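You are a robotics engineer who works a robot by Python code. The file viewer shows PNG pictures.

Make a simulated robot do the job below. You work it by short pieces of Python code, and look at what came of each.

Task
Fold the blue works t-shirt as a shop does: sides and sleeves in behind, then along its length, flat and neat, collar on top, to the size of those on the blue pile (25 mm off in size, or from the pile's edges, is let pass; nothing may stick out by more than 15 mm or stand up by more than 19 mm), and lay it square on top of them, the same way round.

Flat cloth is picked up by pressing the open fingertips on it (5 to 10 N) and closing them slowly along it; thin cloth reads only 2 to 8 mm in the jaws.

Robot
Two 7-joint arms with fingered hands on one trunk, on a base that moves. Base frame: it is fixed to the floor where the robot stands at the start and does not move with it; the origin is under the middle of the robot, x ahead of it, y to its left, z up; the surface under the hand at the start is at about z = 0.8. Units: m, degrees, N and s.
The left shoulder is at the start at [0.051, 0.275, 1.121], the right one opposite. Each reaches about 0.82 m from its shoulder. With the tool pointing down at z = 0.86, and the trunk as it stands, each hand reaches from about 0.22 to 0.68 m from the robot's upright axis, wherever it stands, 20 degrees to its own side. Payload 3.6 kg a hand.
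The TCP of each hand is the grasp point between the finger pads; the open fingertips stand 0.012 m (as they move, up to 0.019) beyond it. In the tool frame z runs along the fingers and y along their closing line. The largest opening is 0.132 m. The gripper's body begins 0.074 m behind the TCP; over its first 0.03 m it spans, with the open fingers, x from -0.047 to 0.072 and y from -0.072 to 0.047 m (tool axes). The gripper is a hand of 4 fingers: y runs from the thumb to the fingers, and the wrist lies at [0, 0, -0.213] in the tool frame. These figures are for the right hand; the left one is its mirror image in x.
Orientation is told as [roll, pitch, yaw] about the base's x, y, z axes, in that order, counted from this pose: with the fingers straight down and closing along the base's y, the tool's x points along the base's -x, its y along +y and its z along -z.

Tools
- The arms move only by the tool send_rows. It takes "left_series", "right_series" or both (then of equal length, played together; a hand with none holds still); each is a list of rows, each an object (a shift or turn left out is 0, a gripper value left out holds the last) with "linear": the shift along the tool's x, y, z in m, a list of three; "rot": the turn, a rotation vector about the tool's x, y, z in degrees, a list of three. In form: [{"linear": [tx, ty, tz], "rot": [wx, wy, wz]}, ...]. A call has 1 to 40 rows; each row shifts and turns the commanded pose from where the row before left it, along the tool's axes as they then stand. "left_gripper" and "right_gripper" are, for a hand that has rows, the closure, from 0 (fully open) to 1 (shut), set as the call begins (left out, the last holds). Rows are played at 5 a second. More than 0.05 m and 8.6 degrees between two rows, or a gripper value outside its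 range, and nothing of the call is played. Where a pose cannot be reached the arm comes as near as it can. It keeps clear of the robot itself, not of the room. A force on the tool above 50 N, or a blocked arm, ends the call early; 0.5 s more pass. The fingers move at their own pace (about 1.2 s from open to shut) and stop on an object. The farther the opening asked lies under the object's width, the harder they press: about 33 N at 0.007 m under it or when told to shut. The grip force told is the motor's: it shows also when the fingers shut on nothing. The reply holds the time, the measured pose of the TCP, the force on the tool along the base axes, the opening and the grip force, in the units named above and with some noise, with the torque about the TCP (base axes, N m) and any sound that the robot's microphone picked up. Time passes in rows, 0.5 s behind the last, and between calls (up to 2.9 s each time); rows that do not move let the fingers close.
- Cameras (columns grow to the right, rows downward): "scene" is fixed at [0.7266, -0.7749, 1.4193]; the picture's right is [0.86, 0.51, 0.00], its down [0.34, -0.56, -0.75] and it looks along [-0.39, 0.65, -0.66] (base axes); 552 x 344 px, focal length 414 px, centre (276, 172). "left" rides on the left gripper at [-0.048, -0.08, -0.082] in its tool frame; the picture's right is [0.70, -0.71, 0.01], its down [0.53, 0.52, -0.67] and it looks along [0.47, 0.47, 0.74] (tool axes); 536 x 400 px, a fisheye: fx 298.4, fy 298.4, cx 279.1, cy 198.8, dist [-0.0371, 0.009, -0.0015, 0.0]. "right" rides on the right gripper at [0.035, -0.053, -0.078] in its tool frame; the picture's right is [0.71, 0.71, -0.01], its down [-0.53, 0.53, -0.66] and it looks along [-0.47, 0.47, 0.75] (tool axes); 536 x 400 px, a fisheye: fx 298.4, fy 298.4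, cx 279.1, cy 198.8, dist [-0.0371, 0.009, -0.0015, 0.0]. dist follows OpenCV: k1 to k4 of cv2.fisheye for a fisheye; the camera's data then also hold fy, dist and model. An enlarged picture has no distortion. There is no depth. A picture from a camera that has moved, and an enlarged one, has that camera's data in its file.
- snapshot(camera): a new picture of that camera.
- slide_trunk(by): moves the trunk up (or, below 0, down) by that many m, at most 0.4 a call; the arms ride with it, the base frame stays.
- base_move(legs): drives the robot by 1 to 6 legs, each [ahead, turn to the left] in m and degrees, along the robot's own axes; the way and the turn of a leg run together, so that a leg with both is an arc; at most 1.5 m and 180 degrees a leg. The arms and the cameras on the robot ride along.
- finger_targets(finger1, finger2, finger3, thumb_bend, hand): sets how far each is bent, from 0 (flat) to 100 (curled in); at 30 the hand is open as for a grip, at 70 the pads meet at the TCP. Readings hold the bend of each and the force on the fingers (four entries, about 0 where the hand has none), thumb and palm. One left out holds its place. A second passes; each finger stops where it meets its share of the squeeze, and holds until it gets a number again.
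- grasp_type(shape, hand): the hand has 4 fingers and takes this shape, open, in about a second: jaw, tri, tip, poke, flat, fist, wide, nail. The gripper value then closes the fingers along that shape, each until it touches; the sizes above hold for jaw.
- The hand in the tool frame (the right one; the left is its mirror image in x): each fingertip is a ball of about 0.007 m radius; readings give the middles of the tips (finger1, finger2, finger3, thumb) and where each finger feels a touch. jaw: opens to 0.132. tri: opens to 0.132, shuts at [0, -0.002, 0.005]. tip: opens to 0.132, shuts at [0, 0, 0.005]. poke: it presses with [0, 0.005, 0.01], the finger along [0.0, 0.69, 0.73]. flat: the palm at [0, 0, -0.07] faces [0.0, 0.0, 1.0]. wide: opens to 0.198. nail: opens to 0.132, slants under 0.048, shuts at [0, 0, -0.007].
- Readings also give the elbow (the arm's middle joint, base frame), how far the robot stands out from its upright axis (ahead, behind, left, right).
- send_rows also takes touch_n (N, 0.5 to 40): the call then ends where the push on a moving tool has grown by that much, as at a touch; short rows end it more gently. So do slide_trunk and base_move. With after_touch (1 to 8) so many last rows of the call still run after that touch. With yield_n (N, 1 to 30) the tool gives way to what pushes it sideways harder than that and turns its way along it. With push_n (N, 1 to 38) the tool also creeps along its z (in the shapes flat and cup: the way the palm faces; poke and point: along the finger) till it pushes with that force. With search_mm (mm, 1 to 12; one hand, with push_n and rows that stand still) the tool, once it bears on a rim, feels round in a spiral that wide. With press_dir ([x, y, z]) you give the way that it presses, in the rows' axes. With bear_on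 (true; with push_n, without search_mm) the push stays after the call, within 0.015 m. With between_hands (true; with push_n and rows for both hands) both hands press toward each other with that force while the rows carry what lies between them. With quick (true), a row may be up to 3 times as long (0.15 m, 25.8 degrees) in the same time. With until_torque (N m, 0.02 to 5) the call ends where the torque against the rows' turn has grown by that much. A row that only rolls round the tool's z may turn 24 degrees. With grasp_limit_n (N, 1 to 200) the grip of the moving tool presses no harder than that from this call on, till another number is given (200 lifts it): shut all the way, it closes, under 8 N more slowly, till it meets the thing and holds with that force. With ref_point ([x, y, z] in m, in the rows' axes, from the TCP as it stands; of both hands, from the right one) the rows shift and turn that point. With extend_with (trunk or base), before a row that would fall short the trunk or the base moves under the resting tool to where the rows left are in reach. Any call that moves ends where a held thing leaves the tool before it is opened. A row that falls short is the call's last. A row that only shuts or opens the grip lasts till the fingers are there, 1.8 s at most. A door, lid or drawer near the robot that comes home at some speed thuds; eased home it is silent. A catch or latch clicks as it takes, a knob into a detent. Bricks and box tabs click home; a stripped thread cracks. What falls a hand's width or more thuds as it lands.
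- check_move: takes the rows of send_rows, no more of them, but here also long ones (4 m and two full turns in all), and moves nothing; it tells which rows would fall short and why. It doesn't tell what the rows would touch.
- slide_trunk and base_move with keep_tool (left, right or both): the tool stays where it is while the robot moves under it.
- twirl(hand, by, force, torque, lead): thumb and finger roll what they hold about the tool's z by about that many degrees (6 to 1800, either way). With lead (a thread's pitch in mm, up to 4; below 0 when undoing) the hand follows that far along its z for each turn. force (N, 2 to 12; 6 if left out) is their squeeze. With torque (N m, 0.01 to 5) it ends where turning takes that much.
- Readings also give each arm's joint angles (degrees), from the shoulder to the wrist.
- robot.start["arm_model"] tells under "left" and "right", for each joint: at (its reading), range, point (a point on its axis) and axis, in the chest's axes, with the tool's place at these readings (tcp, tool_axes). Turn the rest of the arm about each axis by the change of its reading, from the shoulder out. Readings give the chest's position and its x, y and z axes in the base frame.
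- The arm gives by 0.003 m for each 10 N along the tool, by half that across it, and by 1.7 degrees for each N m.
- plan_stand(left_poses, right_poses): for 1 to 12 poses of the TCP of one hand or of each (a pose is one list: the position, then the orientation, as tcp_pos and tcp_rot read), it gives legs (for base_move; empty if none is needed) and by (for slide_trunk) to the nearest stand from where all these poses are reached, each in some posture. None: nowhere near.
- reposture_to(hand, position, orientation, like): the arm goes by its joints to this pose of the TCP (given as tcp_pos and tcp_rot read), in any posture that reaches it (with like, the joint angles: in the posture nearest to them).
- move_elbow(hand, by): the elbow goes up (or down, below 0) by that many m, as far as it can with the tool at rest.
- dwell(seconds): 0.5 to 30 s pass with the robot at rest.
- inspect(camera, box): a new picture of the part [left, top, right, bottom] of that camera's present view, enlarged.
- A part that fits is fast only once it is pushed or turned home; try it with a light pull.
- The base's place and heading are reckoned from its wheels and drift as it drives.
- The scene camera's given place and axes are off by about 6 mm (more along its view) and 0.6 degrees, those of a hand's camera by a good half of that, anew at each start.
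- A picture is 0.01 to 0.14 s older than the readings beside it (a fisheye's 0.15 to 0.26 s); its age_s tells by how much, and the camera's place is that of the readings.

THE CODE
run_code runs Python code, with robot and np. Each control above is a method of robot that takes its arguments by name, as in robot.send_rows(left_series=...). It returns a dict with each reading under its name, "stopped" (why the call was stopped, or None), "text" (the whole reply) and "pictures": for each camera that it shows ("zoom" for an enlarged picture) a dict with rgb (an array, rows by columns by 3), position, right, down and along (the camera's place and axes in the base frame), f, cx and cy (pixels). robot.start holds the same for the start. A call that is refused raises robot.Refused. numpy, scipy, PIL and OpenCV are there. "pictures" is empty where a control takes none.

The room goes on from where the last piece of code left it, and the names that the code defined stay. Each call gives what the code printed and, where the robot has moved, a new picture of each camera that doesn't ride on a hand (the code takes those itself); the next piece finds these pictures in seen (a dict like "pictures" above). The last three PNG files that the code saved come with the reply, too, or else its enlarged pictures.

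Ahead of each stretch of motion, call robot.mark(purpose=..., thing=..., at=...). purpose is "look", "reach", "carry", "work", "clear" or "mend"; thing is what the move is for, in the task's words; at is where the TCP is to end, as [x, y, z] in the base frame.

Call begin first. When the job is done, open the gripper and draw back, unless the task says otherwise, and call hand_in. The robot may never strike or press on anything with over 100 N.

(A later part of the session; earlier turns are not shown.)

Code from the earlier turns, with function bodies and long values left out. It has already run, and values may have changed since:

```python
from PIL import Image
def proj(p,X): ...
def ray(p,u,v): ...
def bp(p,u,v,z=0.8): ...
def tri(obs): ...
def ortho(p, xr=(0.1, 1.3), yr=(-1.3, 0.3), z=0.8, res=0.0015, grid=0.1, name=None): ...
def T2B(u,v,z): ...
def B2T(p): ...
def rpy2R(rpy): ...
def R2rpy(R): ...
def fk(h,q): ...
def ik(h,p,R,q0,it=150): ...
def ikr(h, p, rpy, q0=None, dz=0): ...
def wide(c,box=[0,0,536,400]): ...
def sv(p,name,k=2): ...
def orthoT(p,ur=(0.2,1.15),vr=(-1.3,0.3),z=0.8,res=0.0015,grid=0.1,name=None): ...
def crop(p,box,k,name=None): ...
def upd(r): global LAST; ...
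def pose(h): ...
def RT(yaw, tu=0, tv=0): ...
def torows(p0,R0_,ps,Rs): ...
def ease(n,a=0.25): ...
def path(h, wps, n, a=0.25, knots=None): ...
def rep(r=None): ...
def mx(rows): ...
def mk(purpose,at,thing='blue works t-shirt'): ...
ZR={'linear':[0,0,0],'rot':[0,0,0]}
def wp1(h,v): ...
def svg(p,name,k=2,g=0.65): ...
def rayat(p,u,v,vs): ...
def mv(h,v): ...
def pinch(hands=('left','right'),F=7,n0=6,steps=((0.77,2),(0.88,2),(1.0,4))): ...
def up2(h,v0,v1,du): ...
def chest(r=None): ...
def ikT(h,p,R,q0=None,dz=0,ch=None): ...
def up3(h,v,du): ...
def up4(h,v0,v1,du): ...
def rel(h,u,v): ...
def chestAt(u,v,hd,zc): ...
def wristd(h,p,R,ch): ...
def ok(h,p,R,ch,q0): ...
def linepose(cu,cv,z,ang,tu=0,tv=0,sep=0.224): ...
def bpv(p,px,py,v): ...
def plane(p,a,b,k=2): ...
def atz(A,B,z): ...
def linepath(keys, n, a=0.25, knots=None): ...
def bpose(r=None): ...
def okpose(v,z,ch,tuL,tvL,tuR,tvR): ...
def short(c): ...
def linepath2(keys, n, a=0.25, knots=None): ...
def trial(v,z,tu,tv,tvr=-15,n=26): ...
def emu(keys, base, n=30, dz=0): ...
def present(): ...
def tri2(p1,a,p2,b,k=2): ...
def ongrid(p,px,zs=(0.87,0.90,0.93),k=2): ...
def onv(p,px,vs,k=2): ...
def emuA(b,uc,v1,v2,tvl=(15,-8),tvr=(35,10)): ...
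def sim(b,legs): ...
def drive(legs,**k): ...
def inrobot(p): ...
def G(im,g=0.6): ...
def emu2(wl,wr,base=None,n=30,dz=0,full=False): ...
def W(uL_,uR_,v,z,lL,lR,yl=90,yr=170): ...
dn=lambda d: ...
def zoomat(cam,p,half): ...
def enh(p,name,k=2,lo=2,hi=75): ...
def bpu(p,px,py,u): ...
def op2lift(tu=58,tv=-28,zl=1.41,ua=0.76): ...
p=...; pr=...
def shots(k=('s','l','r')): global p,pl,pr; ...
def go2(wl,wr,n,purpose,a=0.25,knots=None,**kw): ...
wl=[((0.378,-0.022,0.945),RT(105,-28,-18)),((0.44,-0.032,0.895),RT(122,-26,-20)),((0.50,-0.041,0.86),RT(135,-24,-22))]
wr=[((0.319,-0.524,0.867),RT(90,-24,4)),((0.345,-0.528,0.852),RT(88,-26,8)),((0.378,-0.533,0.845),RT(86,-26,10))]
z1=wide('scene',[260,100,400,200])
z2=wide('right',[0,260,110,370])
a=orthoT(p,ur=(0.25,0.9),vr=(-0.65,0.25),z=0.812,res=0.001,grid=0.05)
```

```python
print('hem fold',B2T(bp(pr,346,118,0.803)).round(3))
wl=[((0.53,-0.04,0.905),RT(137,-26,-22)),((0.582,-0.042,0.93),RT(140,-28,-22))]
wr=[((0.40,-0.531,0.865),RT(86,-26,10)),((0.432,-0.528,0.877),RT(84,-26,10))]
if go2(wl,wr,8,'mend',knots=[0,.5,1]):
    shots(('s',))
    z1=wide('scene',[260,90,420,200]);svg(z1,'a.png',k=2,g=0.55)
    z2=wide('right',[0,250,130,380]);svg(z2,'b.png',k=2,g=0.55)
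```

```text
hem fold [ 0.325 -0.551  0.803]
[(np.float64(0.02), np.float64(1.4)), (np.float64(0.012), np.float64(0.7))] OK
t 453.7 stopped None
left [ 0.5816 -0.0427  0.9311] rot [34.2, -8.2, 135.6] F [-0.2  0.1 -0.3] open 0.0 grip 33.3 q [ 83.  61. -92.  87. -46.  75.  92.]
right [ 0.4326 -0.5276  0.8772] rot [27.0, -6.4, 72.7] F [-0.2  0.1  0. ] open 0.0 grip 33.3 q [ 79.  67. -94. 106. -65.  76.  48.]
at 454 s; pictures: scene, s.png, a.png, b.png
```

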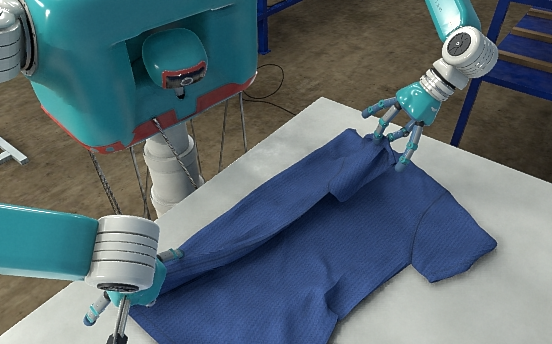

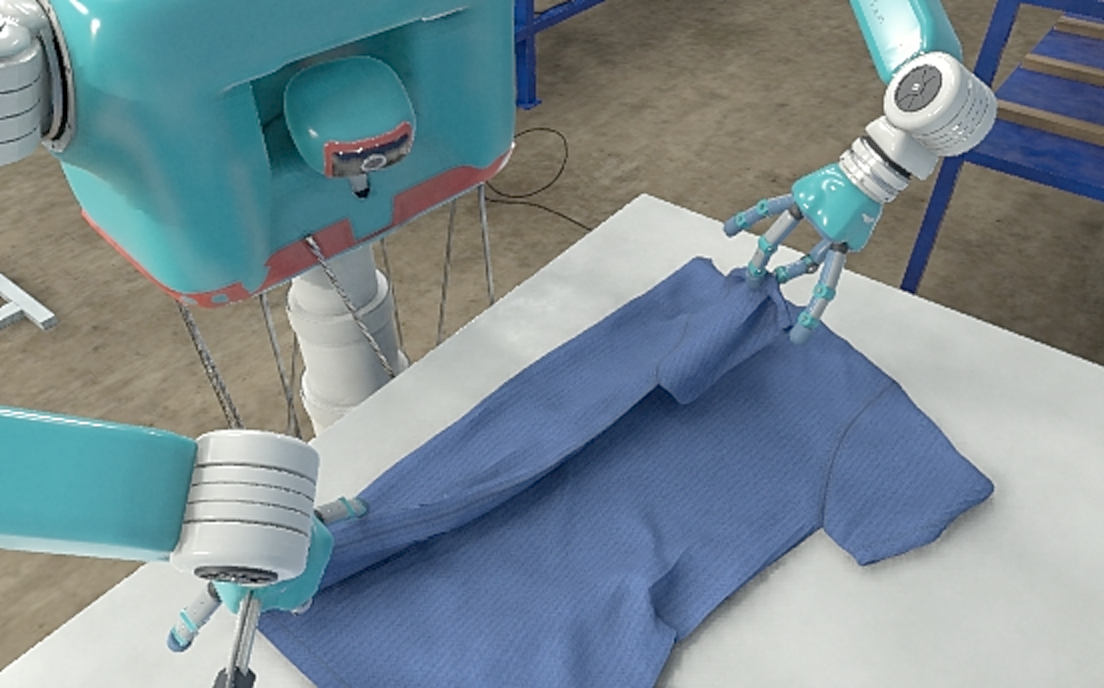

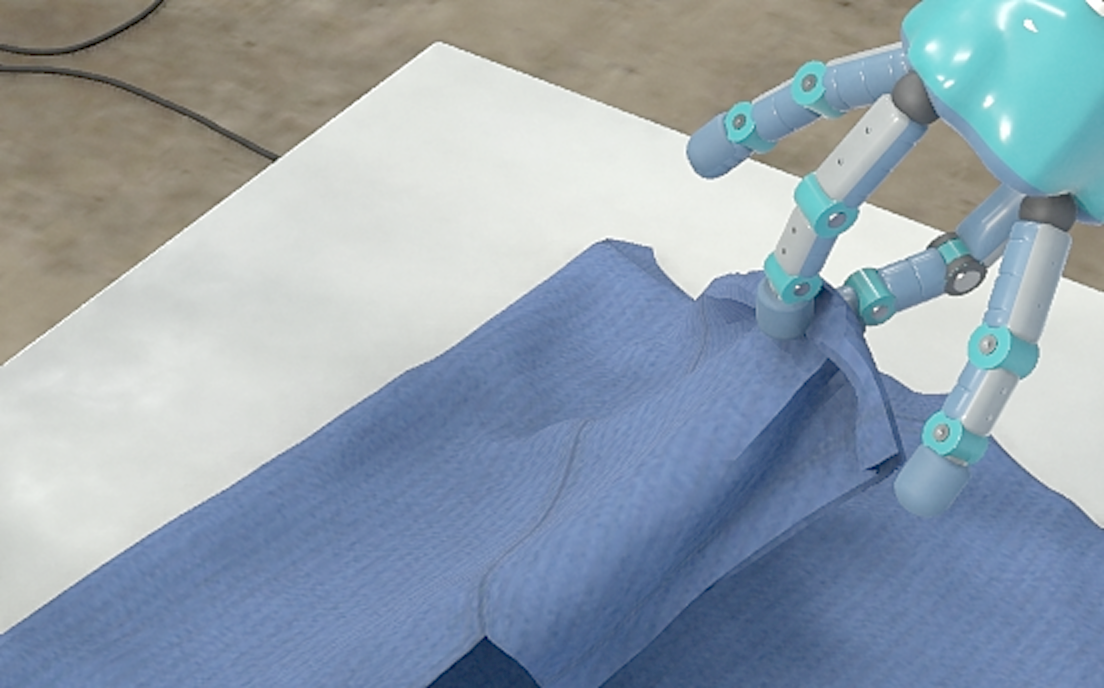

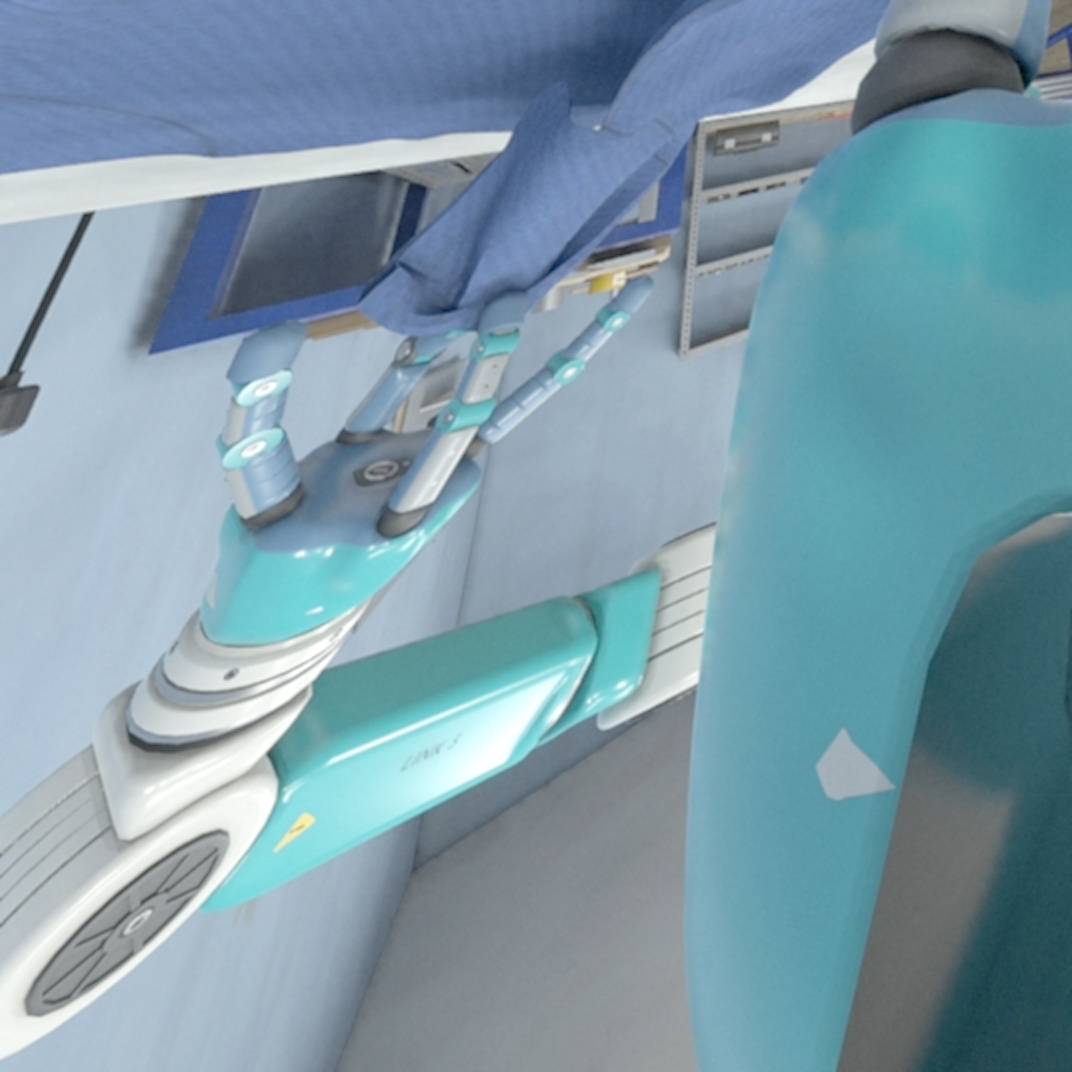

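```python
wl=[((0.562,-0.042,0.895),RT(139,-27,-22)),((0.54,-0.042,0.865),RT(138,-25,-21)),((0.523,-0.042,0.847),RT(137,-23,-20))]
wr=[((0.416,-0.529,0.862),RT(85,-26,10)),((0.398,-0.531,0.849),RT(86,-26,10)),((0.386,-0.532,0.842),RT(86,-26,10))]
if go2(wl,wr,9,'work',knots=[0,.4,.75,1]):
    shots(('r',))
    z1=wide('scene',[260,90,420,200]);svg(z1,'a.png',k=2,g=0.55)
    a=orthoT(p,ur=(0.25,0.9),vr=(-0.65,0.25),z=0.815,res=0.001,grid=0.05);Image.fromarray(G(a)).save('o.png')
```

```text
[(np.float64(0.016), np.float64(1.5)), (np.float64(0.01), np.float64(0.4))] OK
t 456.5 stopped None
left [ 0.5232 -0.0405  0.8464] rot [29.9, -4.5, 133.2] F [0.  0.  0.2] open 0.0 grip 33.1 q [ 78.  63. -98. 102. -58.  57.  95.]
right [ 0.3858 -0.5327  0.841 ] rot [27.0, -7.0, 74.8] F [0.1 0.4 0.1] open 0.0 grip 32.6 q [ 74.  70. -97. 114. -71.  70.  49.]
at 457 s; pictures: scene, r.png, a.png, o.png
```

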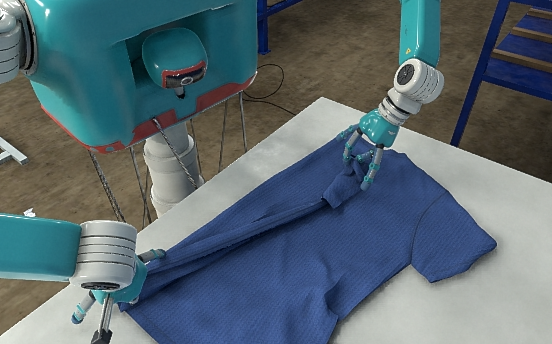

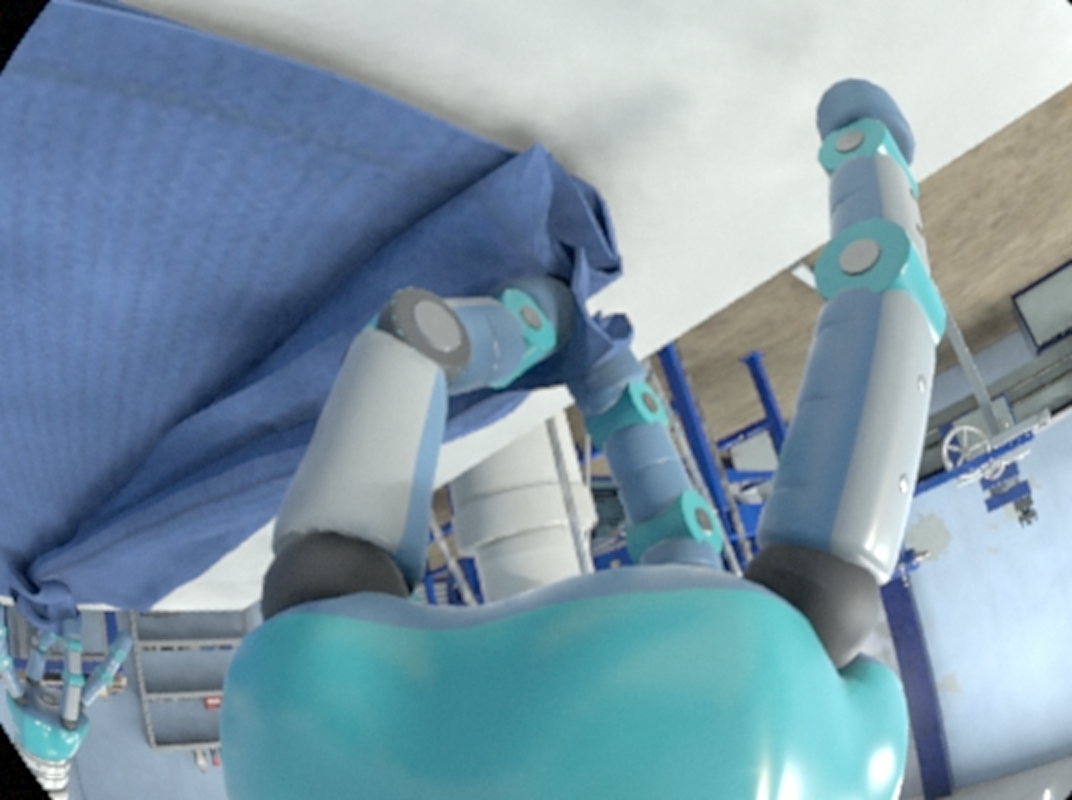

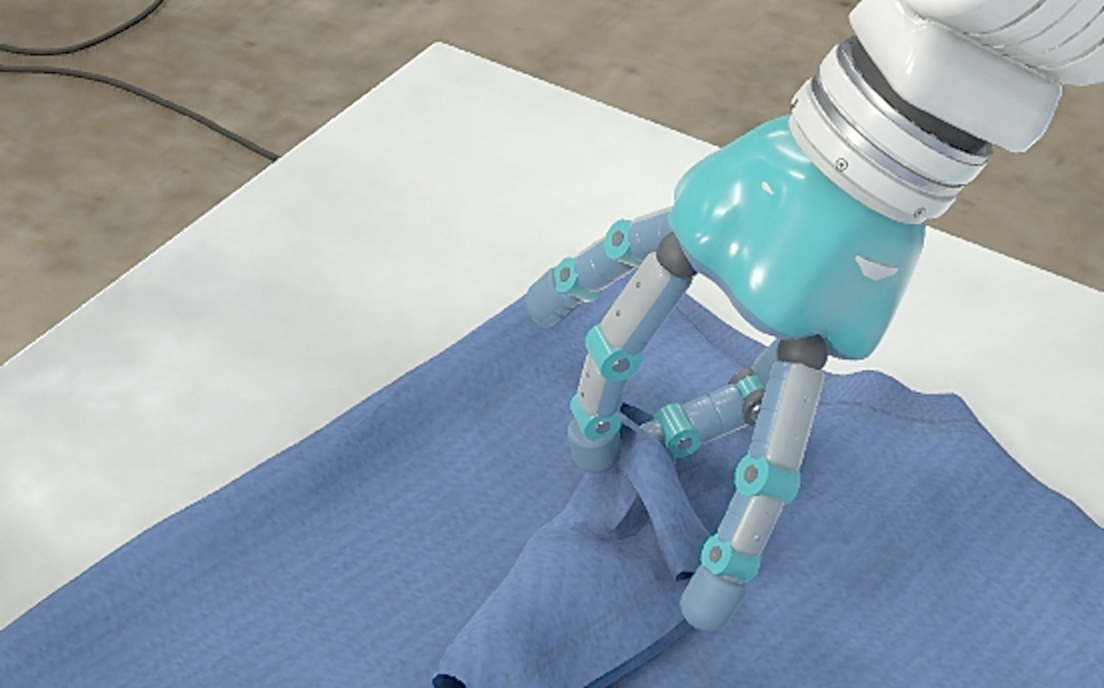

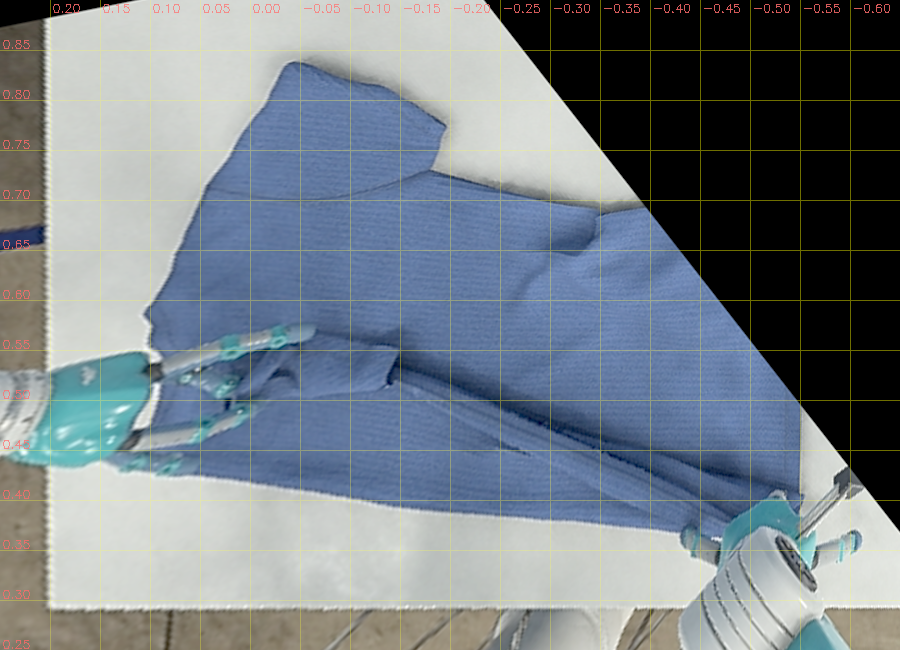

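```python
wl=[((0.51,-0.036,0.925),RT(130,-26,-20)),((0.45,-0.028,0.975),RT(116,-27,-19)),((0.385,-0.02,0.985),RT(104,-28,-18))]
wr=[((0.378,-0.528,0.872),RT(87,-26,10)),((0.348,-0.525,0.892),RT(88,-26,10)),((0.322,-0.524,0.893),RT(90,-25,10))]
if go2(wl,wr,12,'mend',knots=[0,.36,.7,1]):
    shots(('r','s'))
    a=orthoT(p,ur=(0.25,0.9),vr=(-0.65,0.25),z=0.803,res=0.001,grid=0.05);Image.fromarray(G(a)).save('o.png')
```

```text
[(np.float64(0.029), np.float64(4.5)), (np.float64(0.013), np.float64(0.9))] OK
t 459.6 stopped None
left [ 0.3839 -0.021   0.9842] rot [31.8, 8.7, 103.6] F [-0.1 -0.  -0.2] open 0.0 grip 33.0 q [ 86.  84. -89. 137. -54.  65.  81.]
right [ 0.3213 -0.524   0.8933] rot [25.4, -8.7, 78.5] F [-0.   0.2 -0.1] open 0.0 grip 32.6 q [ 76.  81. -95. 133. -73.  70.  54.]
at 460 s; pictures: scene, s.png, r.png, o.png
```

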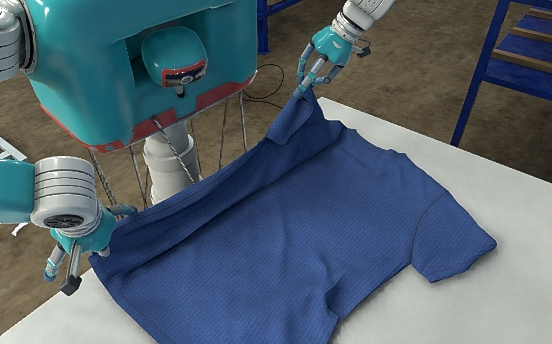

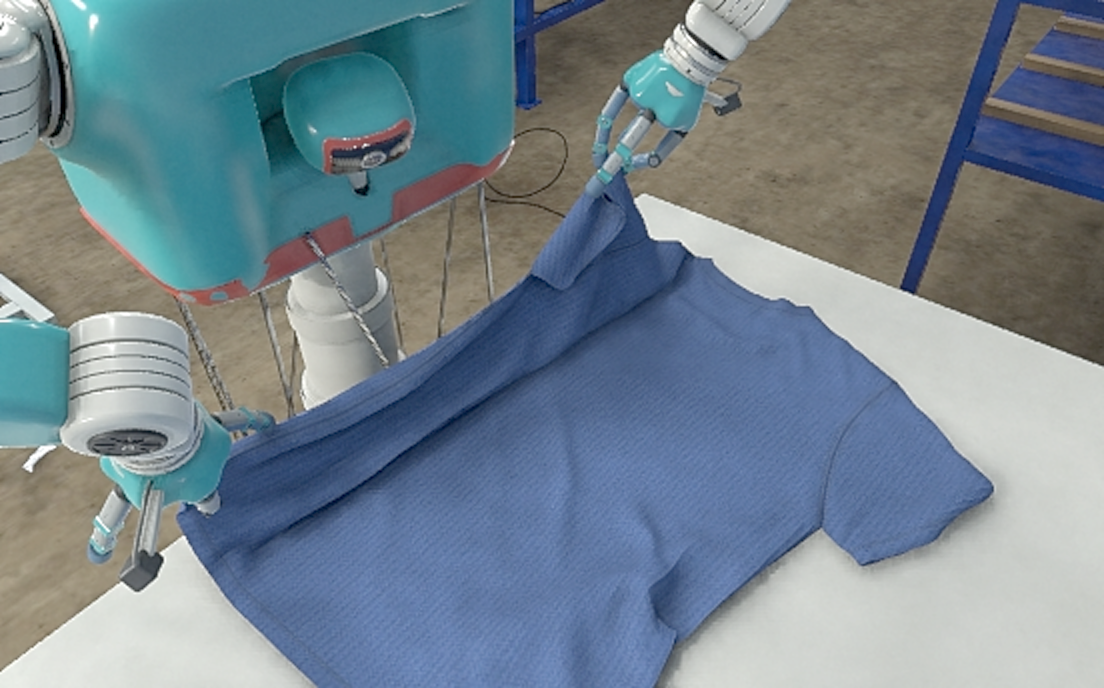

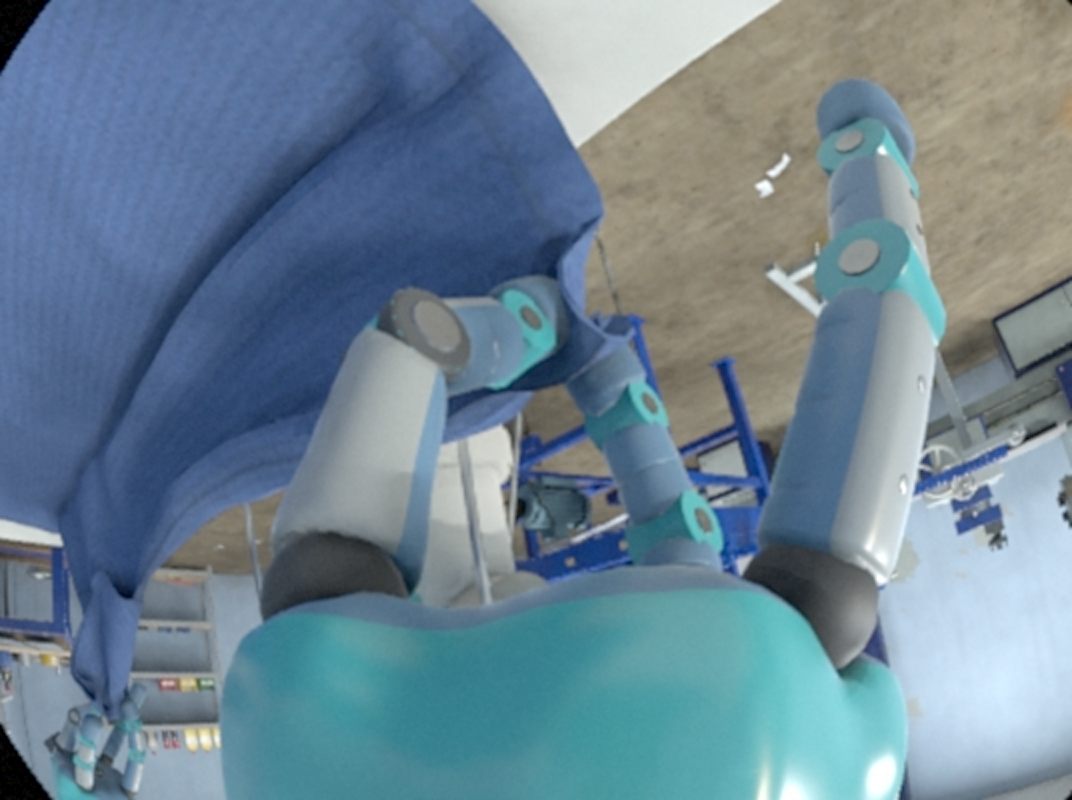

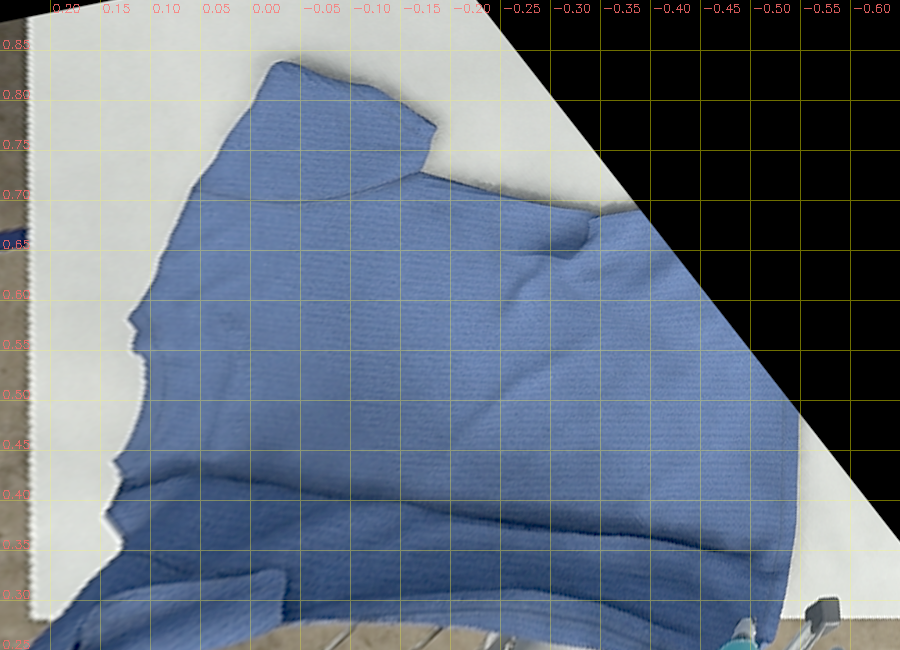

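```python
rep()
shots(('l',))
z1=wide('scene',[240,80,400,190]);svg(z1,'a.png',k=2,g=0.5)
z2=wide('right',[0,170,140,340]);svg(z2,'b.png',k=2,g=0.5)
```

```text
t 459.6 stopped None
left [ 0.3839 -0.021   0.9842] rot [31.8, 8.7, 103.6] F [-0.1 -0.  -0.2] open 0.0 grip 33.0 q [ 86.  84. -89. 137. -54.  65.  81.]
right [ 0.3213 -0.524   0.8933] rot [25.4, -8.7, 78.5] F [-0.   0.2 -0.1] open 0.0 grip 32.6 q [ 76.  81. -95. 133. -73.  70.  54.]
at 460 s; pictures: l.png, a.png, b.png
```

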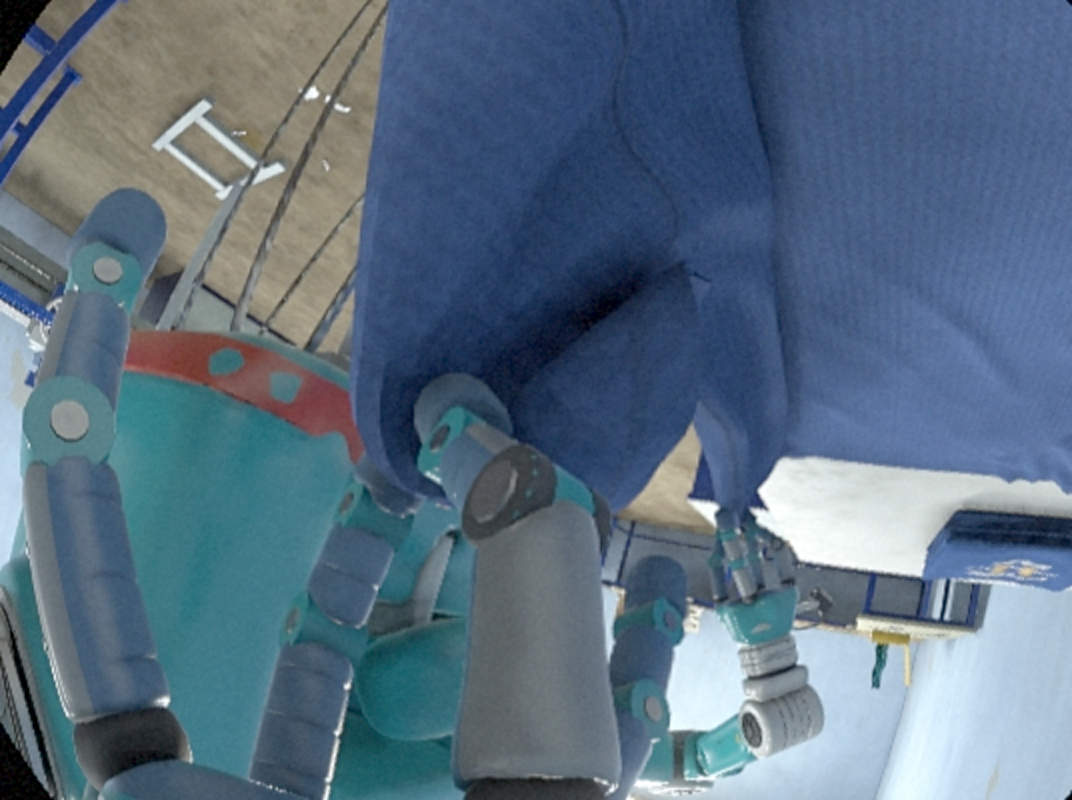

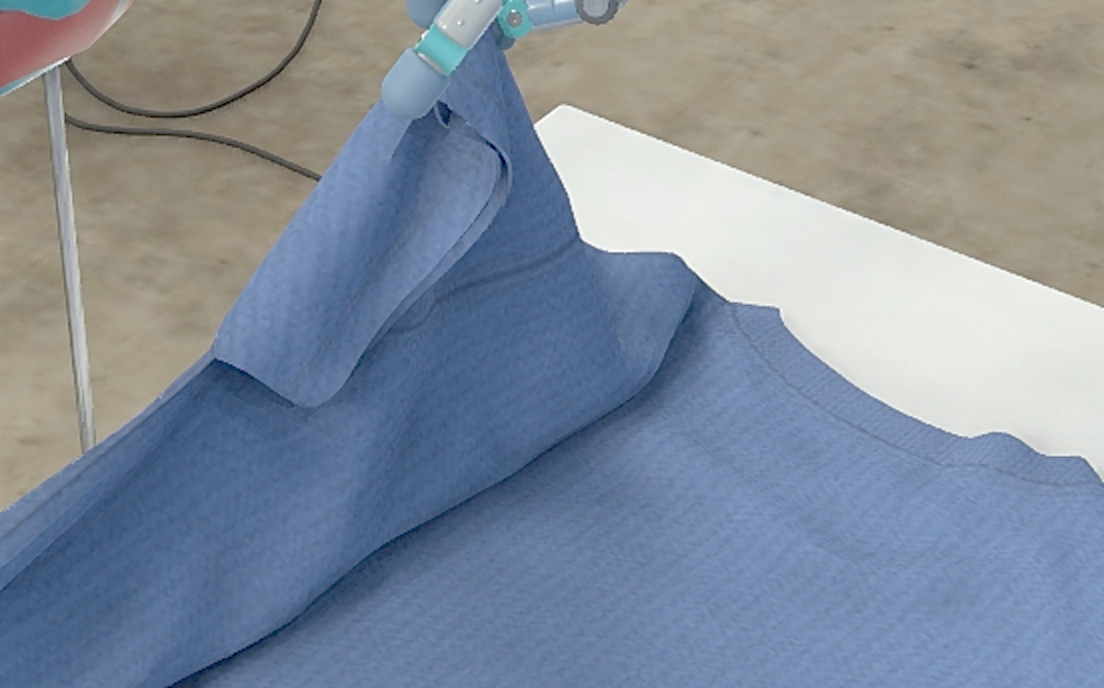

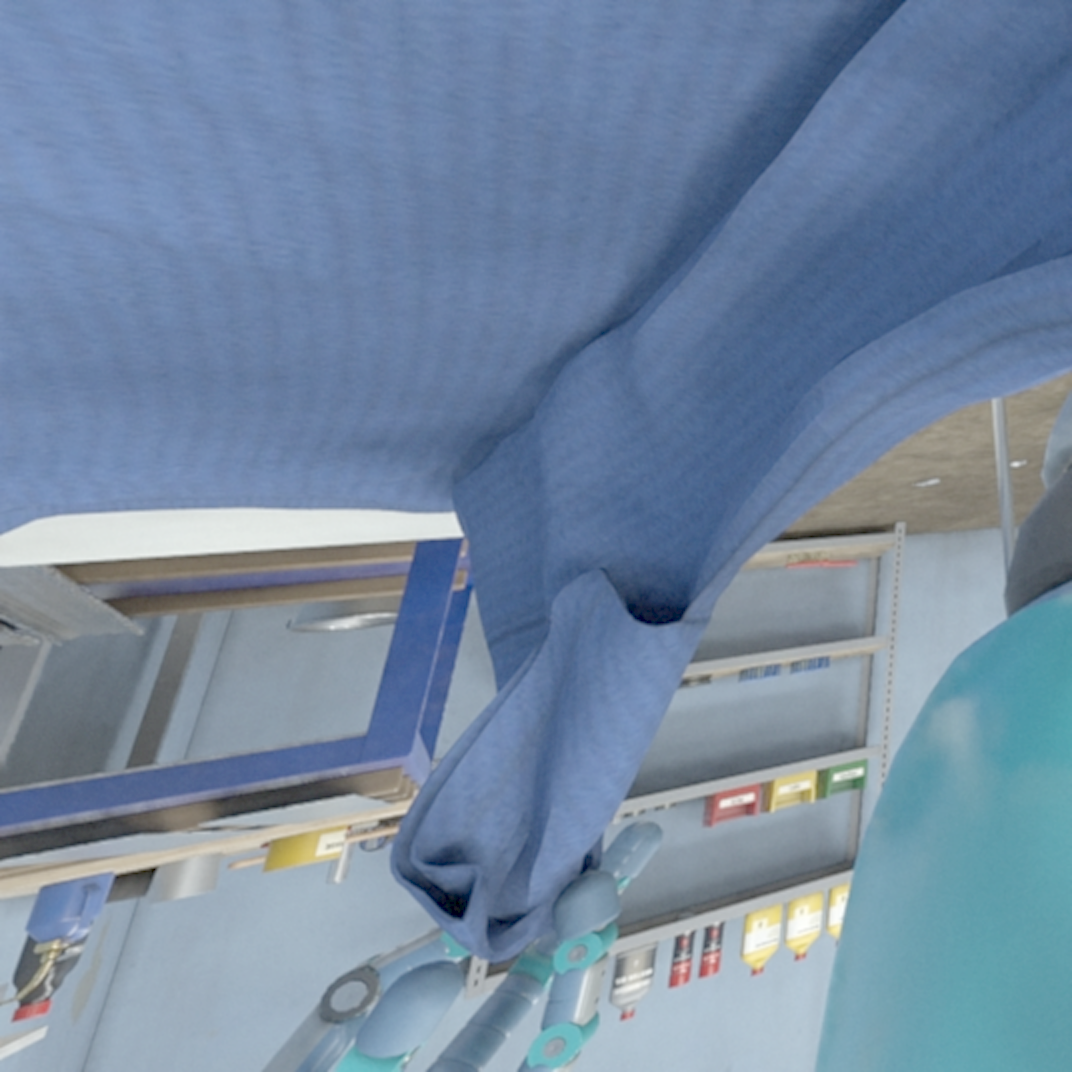

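```python
wl=[((0.372,-0.018,1.035),RT(98,-24,-18)),((0.352,-0.017,1.052),RT(94,-28,-18)),((0.338,-0.017,1.02),RT(95,-34,-17)),((0.338,-0.017,0.98),RT(97,-35,-16))]
wr=[((0.326,-0.523,0.935),RT(90,-22,8)),((0.318,-0.523,0.955),RT(90,-22,8)),((0.305,-0.523,0.925),RT(90,-25,8)),((0.305,-0.523,0.89),RT(90,-26,8))]
if go2(wl,wr,12,'mend',knots=[0,.3,.5,.75,1]):
    shots(('r','s'))
    a=orthoT(p,ur=(0.25,0.9),vr=(-0.65,0.25),z=0.803,res=0.001,grid=0.05);Image.fromarray(G(a)).save('o.png')
```

```text
[(np.float64(0.019), np.float64(3.0)), (np.float64(0.018), np.float64(1.3))] OK
t 463.2 stopped None
left [ 0.3375 -0.0167  0.9801] rot [37.1, 8.8, 97.9] F [-0.3 -0.1 -0.2] open 0.0 grip 33.0 q [ 84.  84. -90. 142. -52.  65.  77.]
right [ 0.3056 -0.5235  0.8892] rot [25.7, -7.5, 79.1] F [-0.1  0.2  0. ] open 0.0 grip 32.9 q [ 77.  81. -96. 136. -75.  70.  57.]
at 464 s; pictures: scene, s.png, r.png, o.png
```

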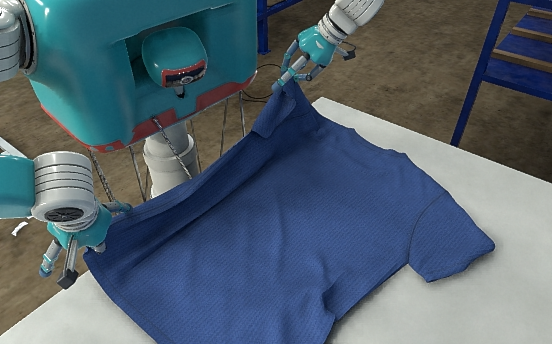

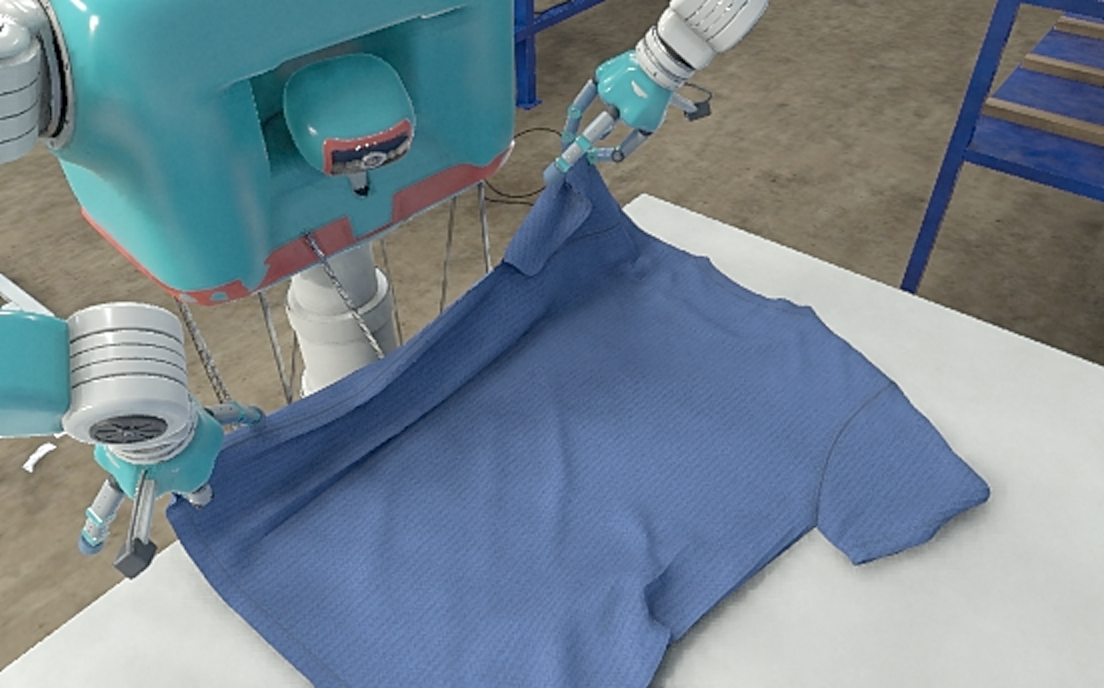

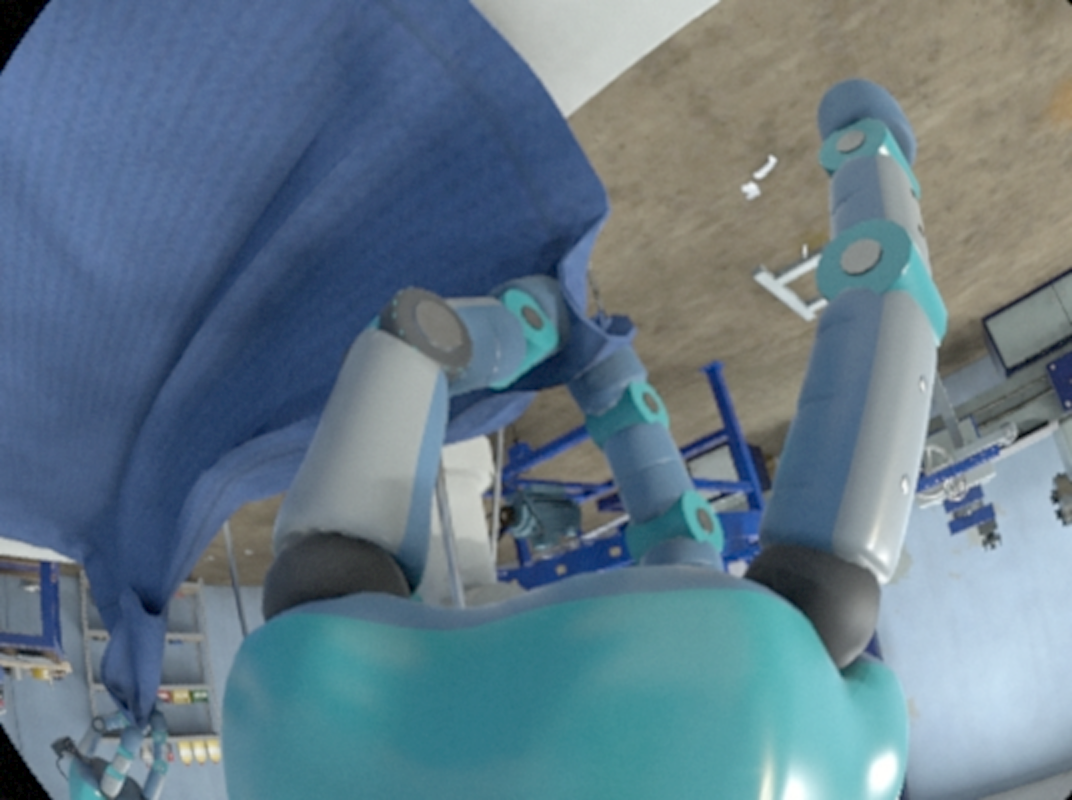

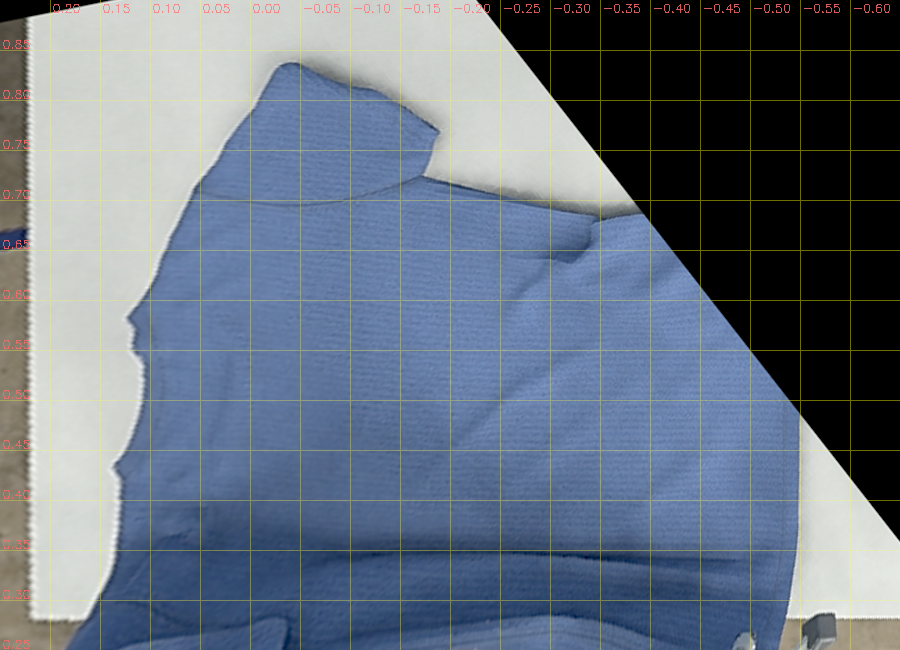

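```python
wl=[((0.36,-0.019,0.957),RT(103,-31,-17)),((0.42,-0.027,0.952),RT(117,-28,-19)),((0.472,-0.034,0.93),RT(130,-27,-21)),((0.503,-0.038,0.897),RT(138,-27,-22))]
wr=[((0.31,-0.524,0.873),RT(90,-26,8)),((0.33,-0.527,0.871),RT(88,-26,9)),((0.35,-0.53,0.867),RT(87,-26,10)),((0.366,-0.532,0.86),RT(86,-26,10))]
if go2(wl,wr,13,'work',knots=[0,.2,.5,.78,1]):
    shots(('r',))
    z1=wide('scene',[240,90,400,200]);svg(z1,'a.png',k=2,g=0.55)
    a=orthoT(p,ur=(0.25,0.9),vr=(-0.65,0.25),z=0.82,res=0.001,grid=0.05);Image.fromarray(G(a)).save('o.png')
```

```text
[(np.float64(0.023), np.float64(4.7)), (np.float64(0.008), np.float64(0.8))] OK
t 466.5 stopped None
left [ 0.5044 -0.0374  0.8984] rot [33.9, -6.4, 133.8] F [-0.3  0.1 -0.1] open 0.0 grip 33.5 q [ 81.  68. -96. 107. -52.  62.  96.]
right [ 0.3658 -0.5308  0.8606] rot [27.0, -7.1, 74.9] F [-0.3 -0.  -0.1] open 0.0 grip 32.9 q [ 74.  74. -95. 120. -72.  71.  52.]
at 467 s; pictures: scene, r.png, a.png, o.png
```

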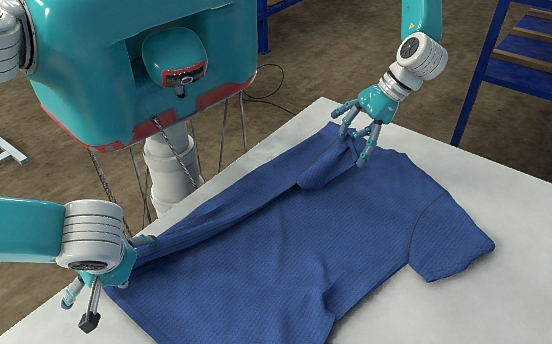

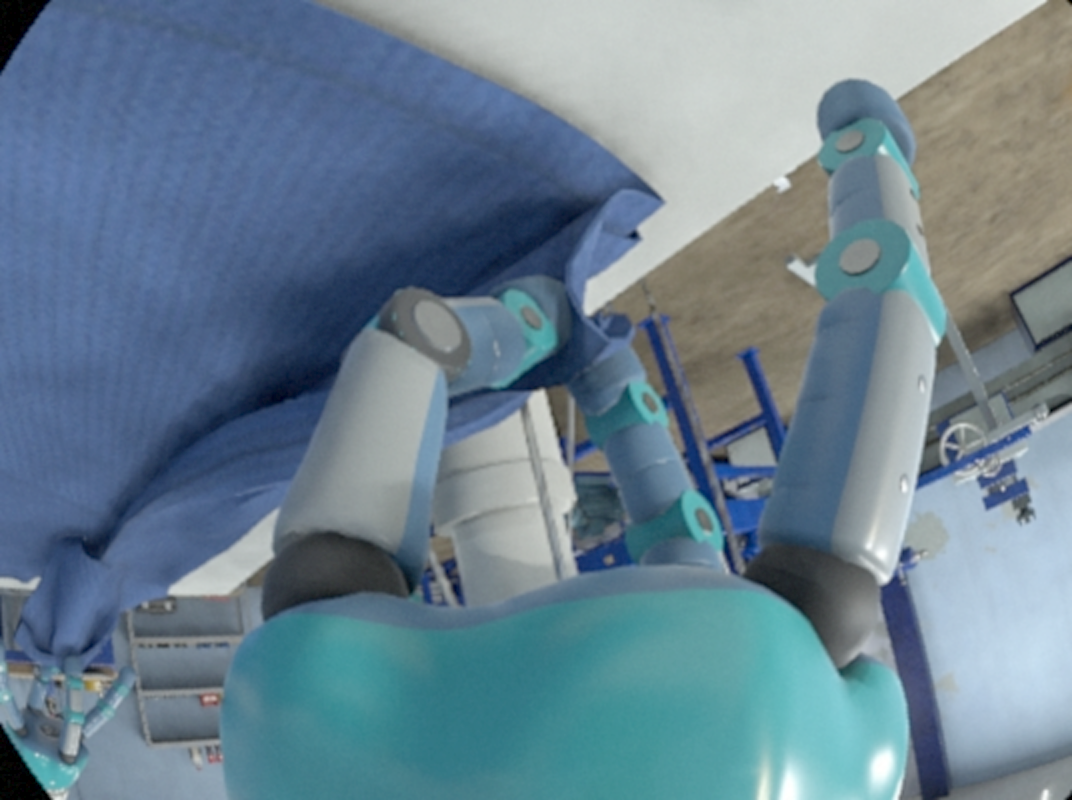

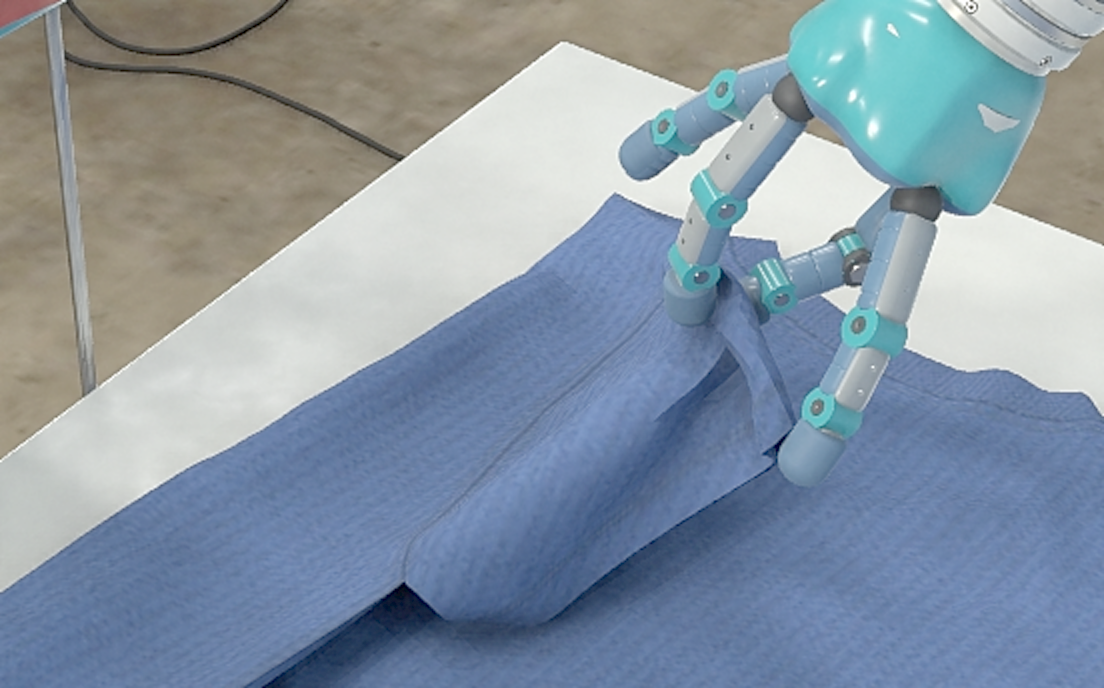

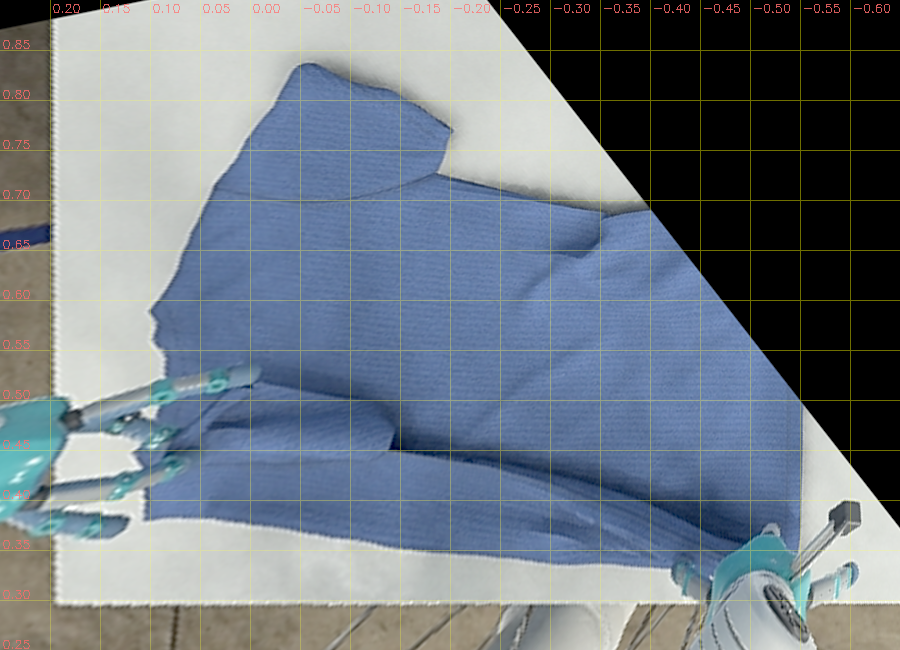

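```python
wl=[((0.513,-0.04,0.872),RT(138,-27,-22)),((0.518,-0.041,0.846),RT(138,-27,-22))]
wr=[((0.373,-0.532,0.851),RT(86,-33,10)),((0.377,-0.533,0.842),RT(86,-40,10))]
if go2(wl,wr,6,'work',knots=[0,.5,1]):
    mk('clear',(0.56,-0.01,0.90))
    r=upd(robot.send_rows(left_series=[ZR]*2,right_series=[ZR]*2,left_gripper=0.76,right_gripper=0.76));rep()
    wl=[((0.54,-0.022,0.868),RT(138,-25,-20)),((0.60,-0.005,0.93),RT(138,-12,-10))]
    wr=[((0.41,-0.535,0.858),RT(86,-38,10)),((0.49,-0.54,0.92),RT(88,-18,5))]
    if go2(wl,wr,8,'clear',knots=[0,.35,1]):
        shots(('r','s'))
        a=orthoT(p,ur=(0.25,0.9),vr=(-0.65,0.25),z=0.81,res=0.001,grid=0.05);Image.fromarray(G(a)).save('o.png')
```

```text
[(np.float64(0.012), np.float64(0.2)), (np.float64(0.005), np.float64(3.0))] OK
t 468.3 stopped None
left [ 0.5176 -0.0409  0.8455] rot [33.6, -6.3, 134.3] F [-0.4  0.3 -0.4] open 0.0 grip 33.0 q [ 76.  62. -97. 100. -54.  59.  93.]
right [ 0.3771 -0.5329  0.8417] rot [41.1, -4.9, 73.3] F [-0.2 -0.   0. ] open 0.0 grip 32.8 q [ 72.  64. -96. 103. -61.  81.  44.]
t 469.6 stopped None
left [ 0.5175 -0.041   0.8459] rot [33.6, -6.3, 134.3] F [-0.3  0.7 -0.1] open 0.0319 grip 0.1 q [ 76.  62. -97. 100. -54.  59.  93.]
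right [ 0.3772 -0.5331  0.8418] rot [41.0, -4.9, 73.3] F [-0.1 -0.   0.1] open 0.0327 grip 0.1 q [ 72.  64. -96. 103. -62.  81.  44.]
[(np.float64(0.024), np.float64(4.2)), (np.float64(0.027), np.float64(5.4))] OK
t 471.8 stopped None
left [ 0.6002 -0.0047  0.9304] rot [15.3, -2.6, 131.5] F [-0.8  0.1  0.4] open 0.0315 grip 0.1 q [ 90.  65. -97.  96. -64.  70.  96.]
right [ 0.4896 -0.5399  0.9209] rot [18.1, -4.2, 79.5] F [ 0.  -0.1 -0.1] open 0.0327 grip 0.1 q [ 84.  66. -91. 102. -69.  81.  43.]
at 472 s; pictures: scene, s.png, r.png, o.png
```

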